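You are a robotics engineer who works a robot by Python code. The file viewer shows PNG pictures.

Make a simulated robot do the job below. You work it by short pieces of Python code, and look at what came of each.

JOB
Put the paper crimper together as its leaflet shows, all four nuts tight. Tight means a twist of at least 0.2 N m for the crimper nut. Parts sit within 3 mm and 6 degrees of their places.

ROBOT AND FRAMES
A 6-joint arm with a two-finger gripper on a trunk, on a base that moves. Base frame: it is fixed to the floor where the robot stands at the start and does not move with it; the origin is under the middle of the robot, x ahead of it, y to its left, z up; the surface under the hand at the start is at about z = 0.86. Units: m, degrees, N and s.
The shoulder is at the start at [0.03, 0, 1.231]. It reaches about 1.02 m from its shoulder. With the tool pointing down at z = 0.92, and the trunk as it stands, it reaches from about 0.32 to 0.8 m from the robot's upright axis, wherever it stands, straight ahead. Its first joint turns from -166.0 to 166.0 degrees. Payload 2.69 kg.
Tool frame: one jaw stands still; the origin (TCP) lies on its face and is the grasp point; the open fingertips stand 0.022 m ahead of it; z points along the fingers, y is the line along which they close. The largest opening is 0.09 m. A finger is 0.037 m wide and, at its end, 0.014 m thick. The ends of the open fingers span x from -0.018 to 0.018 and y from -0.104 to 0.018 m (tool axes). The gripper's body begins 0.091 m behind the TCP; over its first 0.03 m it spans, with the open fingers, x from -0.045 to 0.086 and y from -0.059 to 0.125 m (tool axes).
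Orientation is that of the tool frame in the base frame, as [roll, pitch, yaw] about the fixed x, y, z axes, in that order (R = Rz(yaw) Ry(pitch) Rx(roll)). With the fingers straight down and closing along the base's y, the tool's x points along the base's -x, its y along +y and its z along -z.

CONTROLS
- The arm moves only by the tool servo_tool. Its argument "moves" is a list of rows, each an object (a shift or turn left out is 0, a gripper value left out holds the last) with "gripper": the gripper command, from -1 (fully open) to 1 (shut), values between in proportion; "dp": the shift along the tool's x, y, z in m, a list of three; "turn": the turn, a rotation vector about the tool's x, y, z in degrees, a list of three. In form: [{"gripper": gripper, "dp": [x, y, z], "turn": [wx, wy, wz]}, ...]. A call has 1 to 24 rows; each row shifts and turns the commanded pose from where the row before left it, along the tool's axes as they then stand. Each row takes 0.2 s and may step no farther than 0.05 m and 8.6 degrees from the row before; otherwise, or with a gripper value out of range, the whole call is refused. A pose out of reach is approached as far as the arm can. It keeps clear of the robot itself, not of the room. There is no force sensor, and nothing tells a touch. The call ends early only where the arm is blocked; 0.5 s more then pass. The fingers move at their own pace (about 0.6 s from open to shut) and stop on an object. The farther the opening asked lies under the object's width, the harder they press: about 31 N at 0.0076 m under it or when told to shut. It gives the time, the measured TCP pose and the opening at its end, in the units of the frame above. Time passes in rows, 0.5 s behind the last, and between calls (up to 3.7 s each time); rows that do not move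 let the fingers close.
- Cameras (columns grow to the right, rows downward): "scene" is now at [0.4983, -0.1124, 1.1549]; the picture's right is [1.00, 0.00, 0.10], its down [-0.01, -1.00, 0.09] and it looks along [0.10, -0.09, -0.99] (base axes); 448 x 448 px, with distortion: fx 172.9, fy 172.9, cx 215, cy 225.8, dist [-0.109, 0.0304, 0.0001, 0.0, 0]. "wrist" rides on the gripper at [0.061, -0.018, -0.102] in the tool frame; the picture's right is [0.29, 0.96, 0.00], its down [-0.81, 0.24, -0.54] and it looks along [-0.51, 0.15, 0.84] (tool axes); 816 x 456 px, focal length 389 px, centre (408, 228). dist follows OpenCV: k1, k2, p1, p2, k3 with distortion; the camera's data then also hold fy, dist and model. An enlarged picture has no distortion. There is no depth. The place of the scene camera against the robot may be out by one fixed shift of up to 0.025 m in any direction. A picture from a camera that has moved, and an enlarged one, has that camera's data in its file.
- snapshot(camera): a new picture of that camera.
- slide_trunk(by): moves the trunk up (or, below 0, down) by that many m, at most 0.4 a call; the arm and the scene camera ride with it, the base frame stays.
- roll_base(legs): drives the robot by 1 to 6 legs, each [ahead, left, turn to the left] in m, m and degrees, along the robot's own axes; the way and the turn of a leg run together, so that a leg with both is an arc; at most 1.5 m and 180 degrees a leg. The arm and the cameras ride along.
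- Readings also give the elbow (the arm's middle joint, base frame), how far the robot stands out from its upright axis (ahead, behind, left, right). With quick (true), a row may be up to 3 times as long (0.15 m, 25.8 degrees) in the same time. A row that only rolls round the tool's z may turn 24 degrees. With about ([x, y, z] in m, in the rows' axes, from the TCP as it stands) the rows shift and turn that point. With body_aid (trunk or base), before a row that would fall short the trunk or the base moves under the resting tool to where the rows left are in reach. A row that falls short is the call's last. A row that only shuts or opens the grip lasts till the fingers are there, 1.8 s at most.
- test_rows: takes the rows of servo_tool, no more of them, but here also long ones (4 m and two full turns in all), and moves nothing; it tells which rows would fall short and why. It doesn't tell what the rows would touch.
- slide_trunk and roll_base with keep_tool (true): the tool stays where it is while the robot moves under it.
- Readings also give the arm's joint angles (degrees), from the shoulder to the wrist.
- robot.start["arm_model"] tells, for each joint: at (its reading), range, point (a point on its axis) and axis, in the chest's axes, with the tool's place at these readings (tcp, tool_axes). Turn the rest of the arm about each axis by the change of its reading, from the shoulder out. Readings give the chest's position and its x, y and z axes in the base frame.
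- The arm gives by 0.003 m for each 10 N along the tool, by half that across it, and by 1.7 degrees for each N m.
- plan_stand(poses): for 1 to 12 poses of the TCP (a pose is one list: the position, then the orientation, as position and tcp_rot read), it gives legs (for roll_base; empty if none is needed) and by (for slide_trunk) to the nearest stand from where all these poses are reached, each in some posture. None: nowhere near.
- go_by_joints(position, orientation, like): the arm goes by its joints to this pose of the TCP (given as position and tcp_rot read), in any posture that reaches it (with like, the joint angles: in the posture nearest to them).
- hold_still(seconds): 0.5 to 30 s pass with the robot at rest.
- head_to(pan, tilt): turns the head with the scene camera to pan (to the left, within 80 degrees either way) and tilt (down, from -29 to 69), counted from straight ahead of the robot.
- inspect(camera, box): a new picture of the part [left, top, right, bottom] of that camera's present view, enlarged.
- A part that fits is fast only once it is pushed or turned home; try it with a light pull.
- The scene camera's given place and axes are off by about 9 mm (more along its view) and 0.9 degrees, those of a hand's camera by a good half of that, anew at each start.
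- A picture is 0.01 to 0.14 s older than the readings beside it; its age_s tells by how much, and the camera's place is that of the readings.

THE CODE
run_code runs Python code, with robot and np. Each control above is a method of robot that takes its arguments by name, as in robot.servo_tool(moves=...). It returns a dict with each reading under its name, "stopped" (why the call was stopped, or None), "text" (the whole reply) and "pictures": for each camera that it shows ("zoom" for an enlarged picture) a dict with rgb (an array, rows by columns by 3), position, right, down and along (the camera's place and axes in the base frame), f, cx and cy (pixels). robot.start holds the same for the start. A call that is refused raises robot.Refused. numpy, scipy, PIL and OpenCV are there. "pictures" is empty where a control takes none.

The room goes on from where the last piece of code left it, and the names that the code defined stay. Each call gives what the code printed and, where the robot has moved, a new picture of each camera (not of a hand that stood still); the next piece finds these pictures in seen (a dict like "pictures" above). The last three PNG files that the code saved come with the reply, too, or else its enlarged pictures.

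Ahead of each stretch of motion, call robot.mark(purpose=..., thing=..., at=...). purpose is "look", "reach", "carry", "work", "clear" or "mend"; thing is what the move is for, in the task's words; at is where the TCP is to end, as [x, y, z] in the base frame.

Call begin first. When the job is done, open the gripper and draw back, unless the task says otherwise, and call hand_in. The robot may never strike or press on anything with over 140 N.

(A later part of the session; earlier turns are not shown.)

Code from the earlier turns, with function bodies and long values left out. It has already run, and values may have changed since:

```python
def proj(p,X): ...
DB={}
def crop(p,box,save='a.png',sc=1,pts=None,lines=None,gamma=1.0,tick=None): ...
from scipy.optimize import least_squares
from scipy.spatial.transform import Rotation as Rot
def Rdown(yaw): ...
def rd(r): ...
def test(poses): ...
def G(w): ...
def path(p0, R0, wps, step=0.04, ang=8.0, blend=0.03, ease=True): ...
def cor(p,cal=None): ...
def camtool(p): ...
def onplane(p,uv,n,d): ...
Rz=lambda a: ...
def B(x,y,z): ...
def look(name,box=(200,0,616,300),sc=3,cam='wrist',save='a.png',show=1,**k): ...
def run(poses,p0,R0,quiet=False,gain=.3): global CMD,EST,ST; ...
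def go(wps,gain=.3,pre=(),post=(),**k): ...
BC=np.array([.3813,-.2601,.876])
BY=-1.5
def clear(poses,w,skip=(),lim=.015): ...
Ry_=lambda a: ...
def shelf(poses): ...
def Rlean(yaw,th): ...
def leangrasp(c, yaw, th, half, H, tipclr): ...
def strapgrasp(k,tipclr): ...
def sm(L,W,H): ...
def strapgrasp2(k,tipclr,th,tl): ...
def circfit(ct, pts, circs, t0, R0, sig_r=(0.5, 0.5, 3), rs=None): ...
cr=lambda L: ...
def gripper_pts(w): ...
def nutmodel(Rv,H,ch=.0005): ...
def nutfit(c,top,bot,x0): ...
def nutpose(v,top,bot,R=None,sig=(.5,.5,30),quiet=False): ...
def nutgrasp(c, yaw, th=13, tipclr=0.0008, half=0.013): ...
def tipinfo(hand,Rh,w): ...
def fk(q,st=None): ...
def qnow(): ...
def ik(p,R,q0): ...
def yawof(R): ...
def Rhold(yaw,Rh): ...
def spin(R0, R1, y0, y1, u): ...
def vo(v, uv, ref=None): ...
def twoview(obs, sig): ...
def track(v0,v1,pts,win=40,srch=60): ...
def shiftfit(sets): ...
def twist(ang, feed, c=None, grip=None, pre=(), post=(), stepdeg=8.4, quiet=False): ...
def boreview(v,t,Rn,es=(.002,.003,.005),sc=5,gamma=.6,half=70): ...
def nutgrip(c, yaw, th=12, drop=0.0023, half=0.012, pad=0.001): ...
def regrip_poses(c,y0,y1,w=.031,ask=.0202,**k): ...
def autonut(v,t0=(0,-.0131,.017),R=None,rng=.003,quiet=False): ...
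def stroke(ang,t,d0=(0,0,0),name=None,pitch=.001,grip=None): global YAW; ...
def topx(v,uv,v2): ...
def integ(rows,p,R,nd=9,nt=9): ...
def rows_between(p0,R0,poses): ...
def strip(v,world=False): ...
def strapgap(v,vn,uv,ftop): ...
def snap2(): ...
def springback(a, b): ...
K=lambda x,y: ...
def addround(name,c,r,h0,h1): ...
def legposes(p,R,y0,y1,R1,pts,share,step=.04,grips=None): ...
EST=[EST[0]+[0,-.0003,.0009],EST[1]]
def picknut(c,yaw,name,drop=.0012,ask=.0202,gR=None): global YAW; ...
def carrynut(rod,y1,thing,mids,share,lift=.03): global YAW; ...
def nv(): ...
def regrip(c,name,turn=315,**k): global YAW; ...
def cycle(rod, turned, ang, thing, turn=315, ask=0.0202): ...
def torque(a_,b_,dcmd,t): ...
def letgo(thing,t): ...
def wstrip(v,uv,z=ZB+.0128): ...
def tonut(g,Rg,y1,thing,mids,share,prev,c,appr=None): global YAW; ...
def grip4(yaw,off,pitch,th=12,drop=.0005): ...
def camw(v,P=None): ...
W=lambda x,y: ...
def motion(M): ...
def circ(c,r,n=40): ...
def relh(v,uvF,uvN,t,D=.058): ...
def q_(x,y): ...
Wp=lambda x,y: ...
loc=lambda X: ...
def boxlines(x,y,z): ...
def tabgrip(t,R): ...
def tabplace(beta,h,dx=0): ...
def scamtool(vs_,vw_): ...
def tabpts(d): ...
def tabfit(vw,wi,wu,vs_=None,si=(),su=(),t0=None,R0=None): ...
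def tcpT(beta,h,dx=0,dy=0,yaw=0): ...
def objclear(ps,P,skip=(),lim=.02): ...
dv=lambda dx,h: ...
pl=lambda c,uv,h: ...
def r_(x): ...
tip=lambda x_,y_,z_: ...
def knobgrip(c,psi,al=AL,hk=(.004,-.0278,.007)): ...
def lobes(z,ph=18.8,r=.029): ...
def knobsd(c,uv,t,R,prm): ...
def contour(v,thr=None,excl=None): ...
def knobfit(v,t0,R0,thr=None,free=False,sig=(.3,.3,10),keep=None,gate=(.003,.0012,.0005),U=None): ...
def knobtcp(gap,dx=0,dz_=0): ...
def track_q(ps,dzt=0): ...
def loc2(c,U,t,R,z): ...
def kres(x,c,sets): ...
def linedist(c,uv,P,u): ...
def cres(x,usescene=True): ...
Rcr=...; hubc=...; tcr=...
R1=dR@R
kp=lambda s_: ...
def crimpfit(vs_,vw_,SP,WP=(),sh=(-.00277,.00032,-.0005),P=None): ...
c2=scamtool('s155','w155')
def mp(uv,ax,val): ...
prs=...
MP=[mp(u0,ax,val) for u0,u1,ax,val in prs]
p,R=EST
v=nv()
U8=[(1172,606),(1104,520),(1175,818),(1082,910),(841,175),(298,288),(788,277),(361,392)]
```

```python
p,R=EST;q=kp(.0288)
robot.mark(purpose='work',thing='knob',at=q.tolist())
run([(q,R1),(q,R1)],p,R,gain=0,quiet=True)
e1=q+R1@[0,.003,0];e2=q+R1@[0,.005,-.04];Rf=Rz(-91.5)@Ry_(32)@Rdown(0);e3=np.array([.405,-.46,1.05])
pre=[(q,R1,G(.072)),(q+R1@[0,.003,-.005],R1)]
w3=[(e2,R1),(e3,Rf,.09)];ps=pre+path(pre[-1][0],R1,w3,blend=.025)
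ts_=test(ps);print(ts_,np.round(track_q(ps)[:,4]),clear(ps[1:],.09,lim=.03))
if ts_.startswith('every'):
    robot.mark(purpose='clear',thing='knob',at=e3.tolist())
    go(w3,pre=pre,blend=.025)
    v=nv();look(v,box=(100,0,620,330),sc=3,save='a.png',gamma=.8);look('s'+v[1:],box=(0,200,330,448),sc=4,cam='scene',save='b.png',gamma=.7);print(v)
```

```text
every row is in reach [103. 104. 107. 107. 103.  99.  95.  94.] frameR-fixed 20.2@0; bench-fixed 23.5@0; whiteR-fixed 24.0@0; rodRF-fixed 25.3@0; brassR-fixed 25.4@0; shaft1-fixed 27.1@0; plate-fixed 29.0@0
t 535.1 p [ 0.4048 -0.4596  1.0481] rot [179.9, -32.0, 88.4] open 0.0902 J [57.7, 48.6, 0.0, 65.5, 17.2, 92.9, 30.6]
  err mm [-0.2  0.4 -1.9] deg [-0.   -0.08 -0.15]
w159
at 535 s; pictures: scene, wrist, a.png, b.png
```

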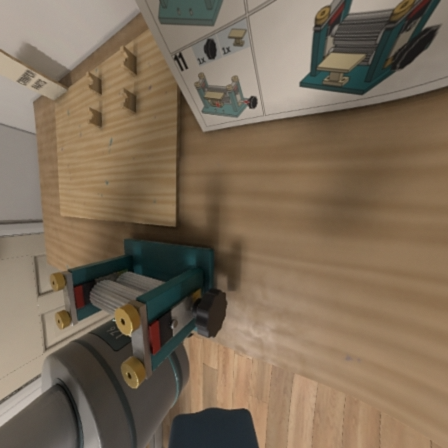

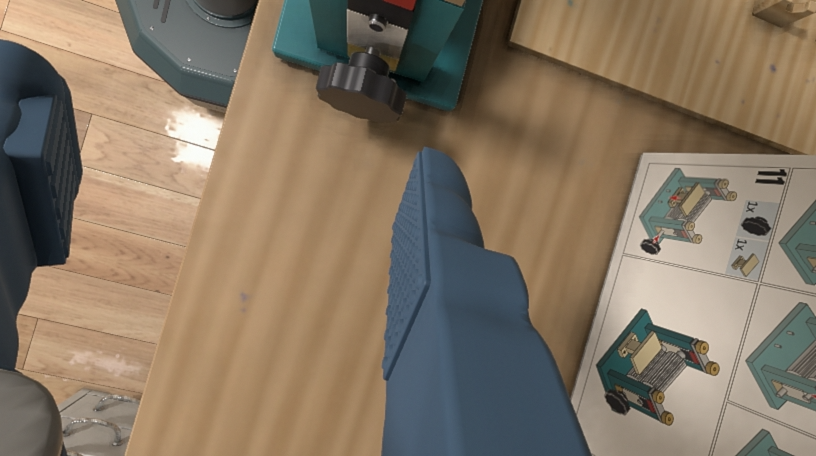

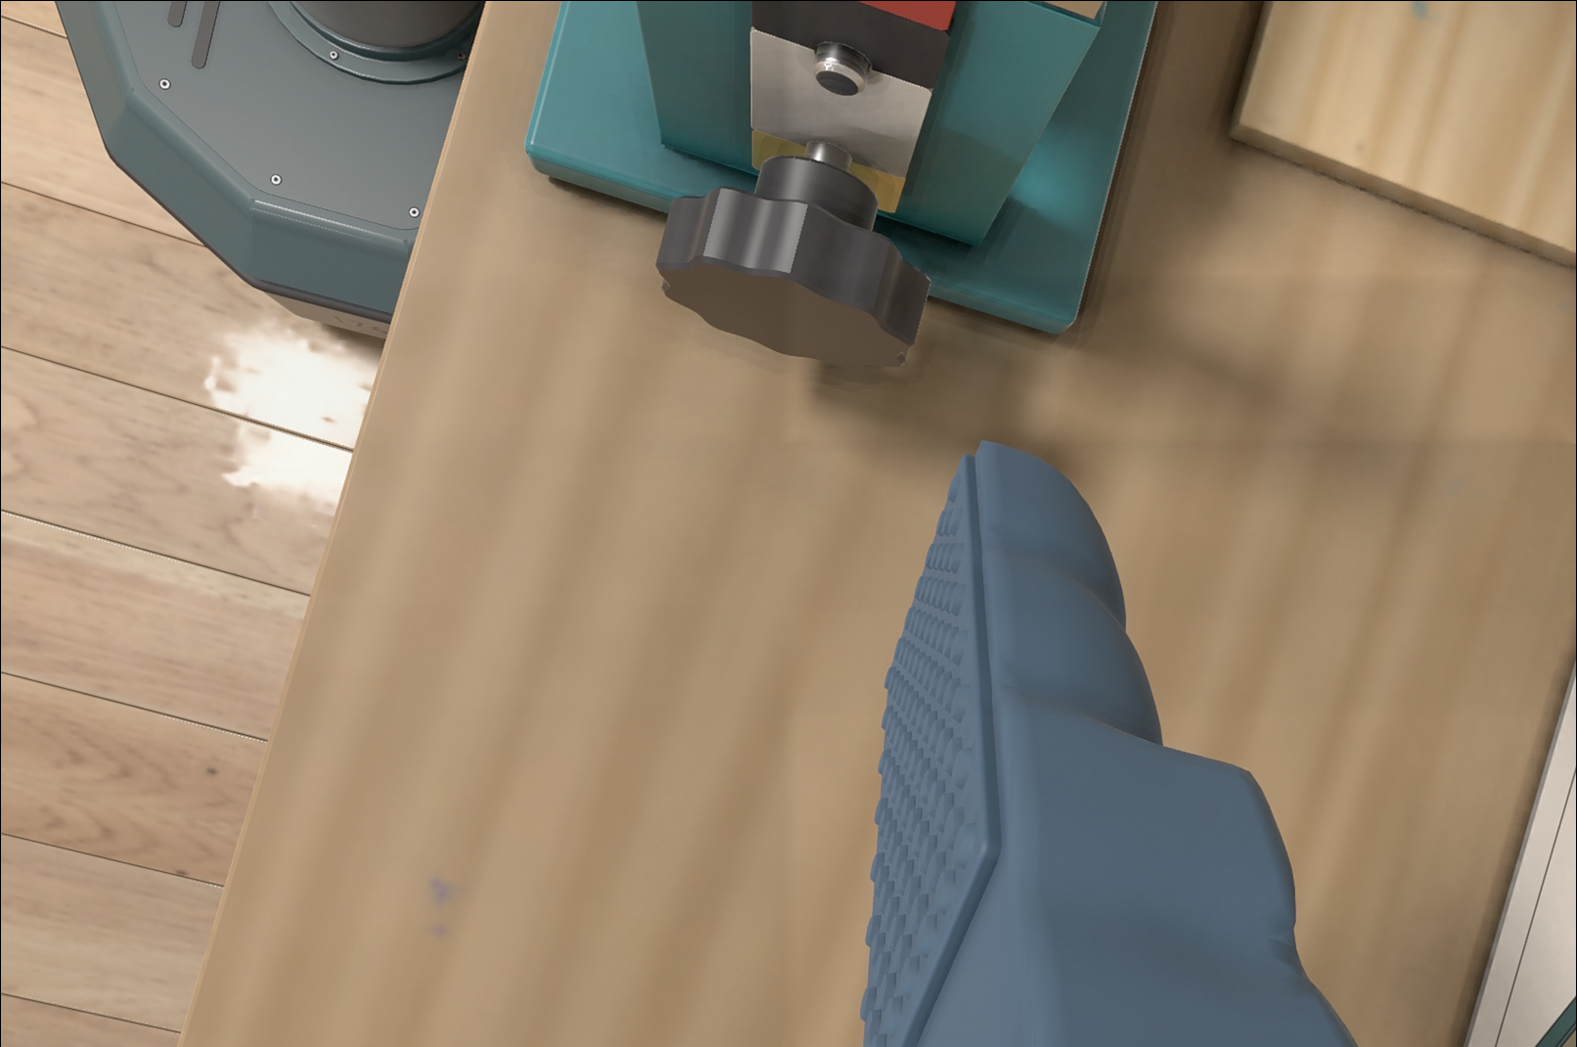

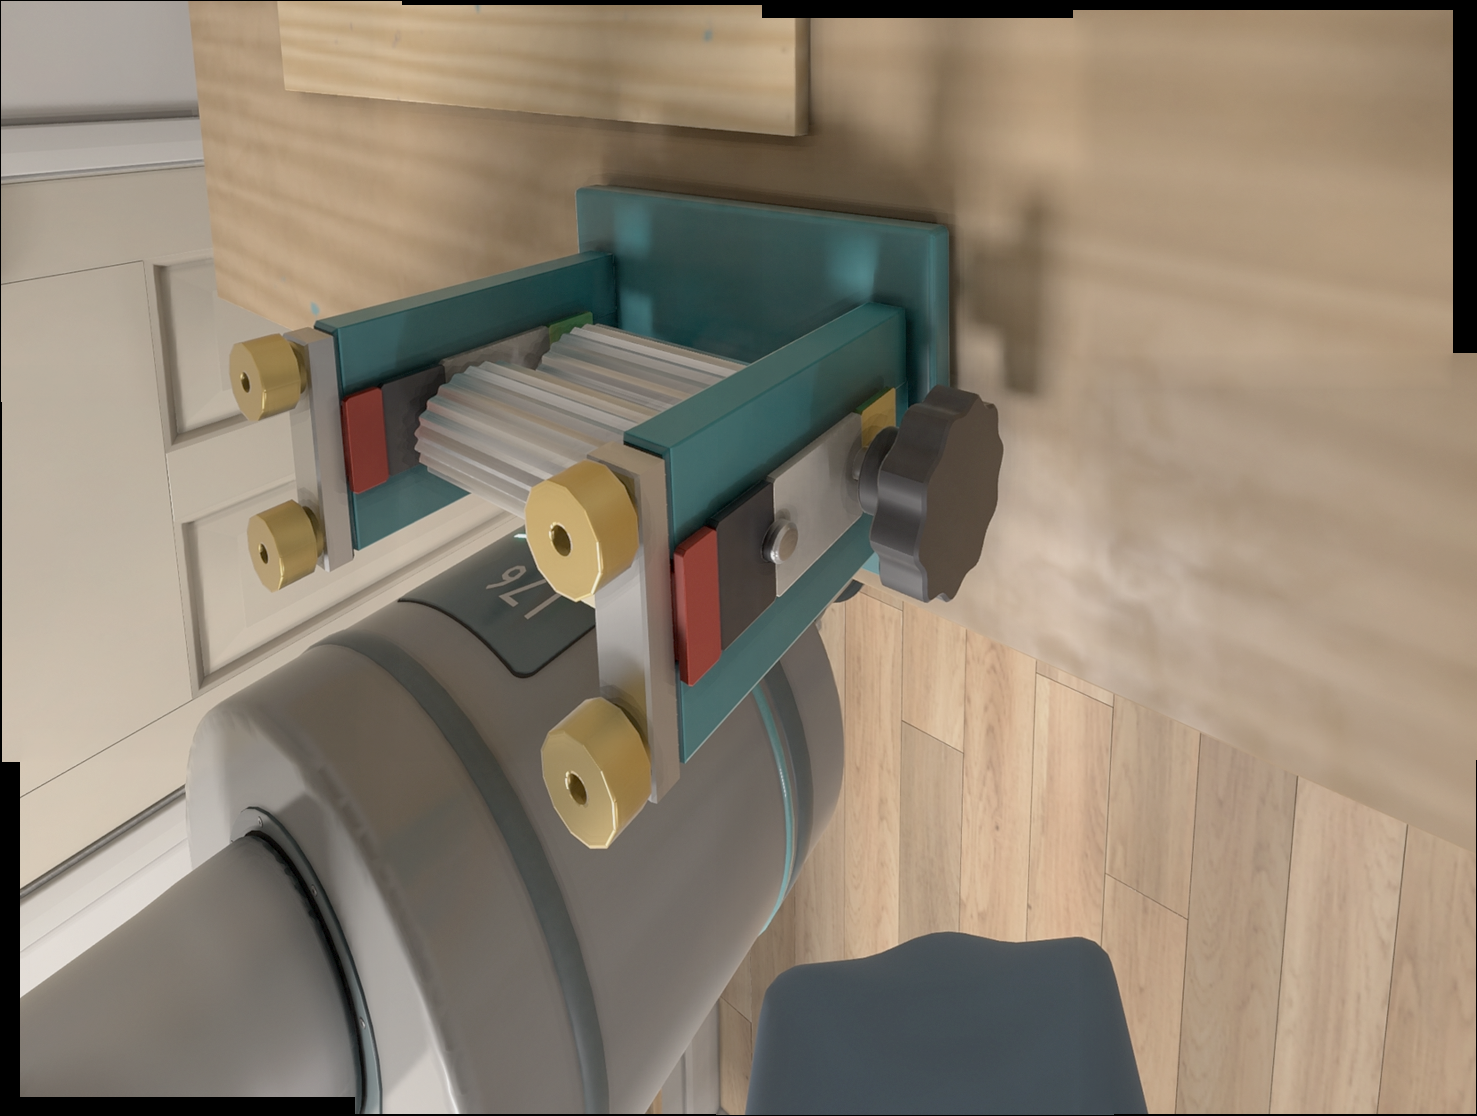

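```python
mk=look('w160k',box=(265,0,480,130),sc=6,save=None);ms=look('s160t',box=(60,250,200,400),sc=6,cam='scene',save=None)
cw=camw('w160k');ring=lambda y,r:np.array([B(r*np.cos(t_),y,.035+r*np.sin(t_)) for t_ in np.linspace(0,2*np.pi,50)])
# hand pose correction from the frame's foot corners and plate corners in w159
c9=camw('w159');obs=[((-.04,-.088,0),(661,145)),((.04,-.088,0),(979,245)),((-.0695,-.0995,0),(527,150)),((.0695,-.0995,0),(1074,321))]
s=least_squares(lambda x:np.r_[np.concatenate([(proj(c9,B(*P)+x)[0]-uv)/2 for P,uv in obs]),x/.003],np.zeros(3),x_scale=.001);print(s.x*1e3,np.round(s.fun,1))
L=[proj(cw,ring(y,r)+s.x) for y,r in ((-.0995,.013),(-.1145,.029),(-.1285,.029),(-.0915,.005))]
crop('w160k',[0,0,mk['rgb'].shape[1],mk['rgb'].shape[0]],'a.png',1,lines=L,gamma=.7)
q=cor('s160t');sl=np.array([B(x_,y_,.054) for x_,y_ in ((-.077,-.045),(-.027,-.045),(-.027,.045),(-.077,.045),(-.077,-.045))])
crop('s160t',[0,0,ms['rgb'].shape[1],ms['rgb'].shape[0]],'b.png',1,lines=[proj(q,sl)],gamma=.7)
```

```text
[ 1.4866 -1.8085 -1.0799] [ 0.6 -0.9 -1.2 -0.3 -0.   0.1  0.5  1.   0.5 -0.6 -0.4]
at 535 s; pictures: a.png, b.png
```

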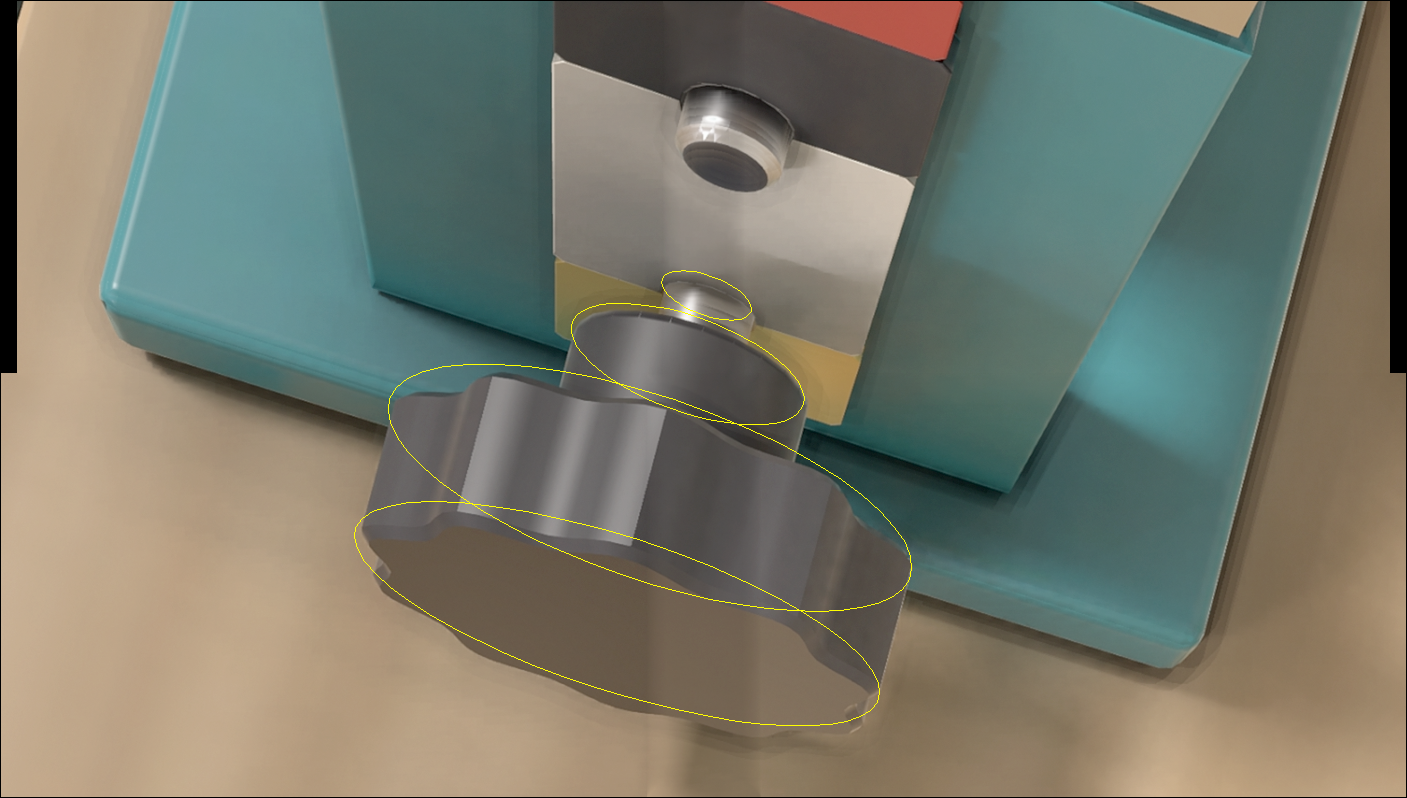

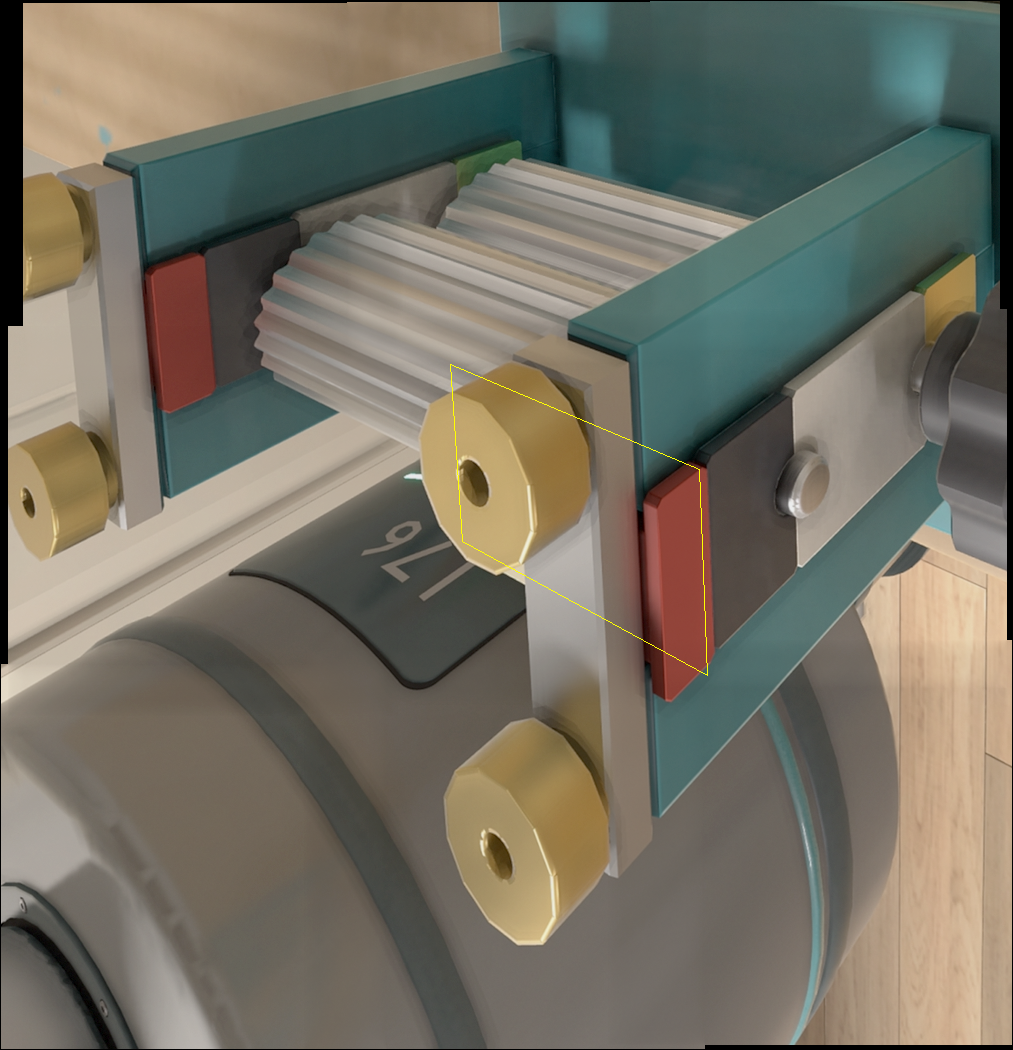

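Request:
hand_in()

```text
Handed in.
```

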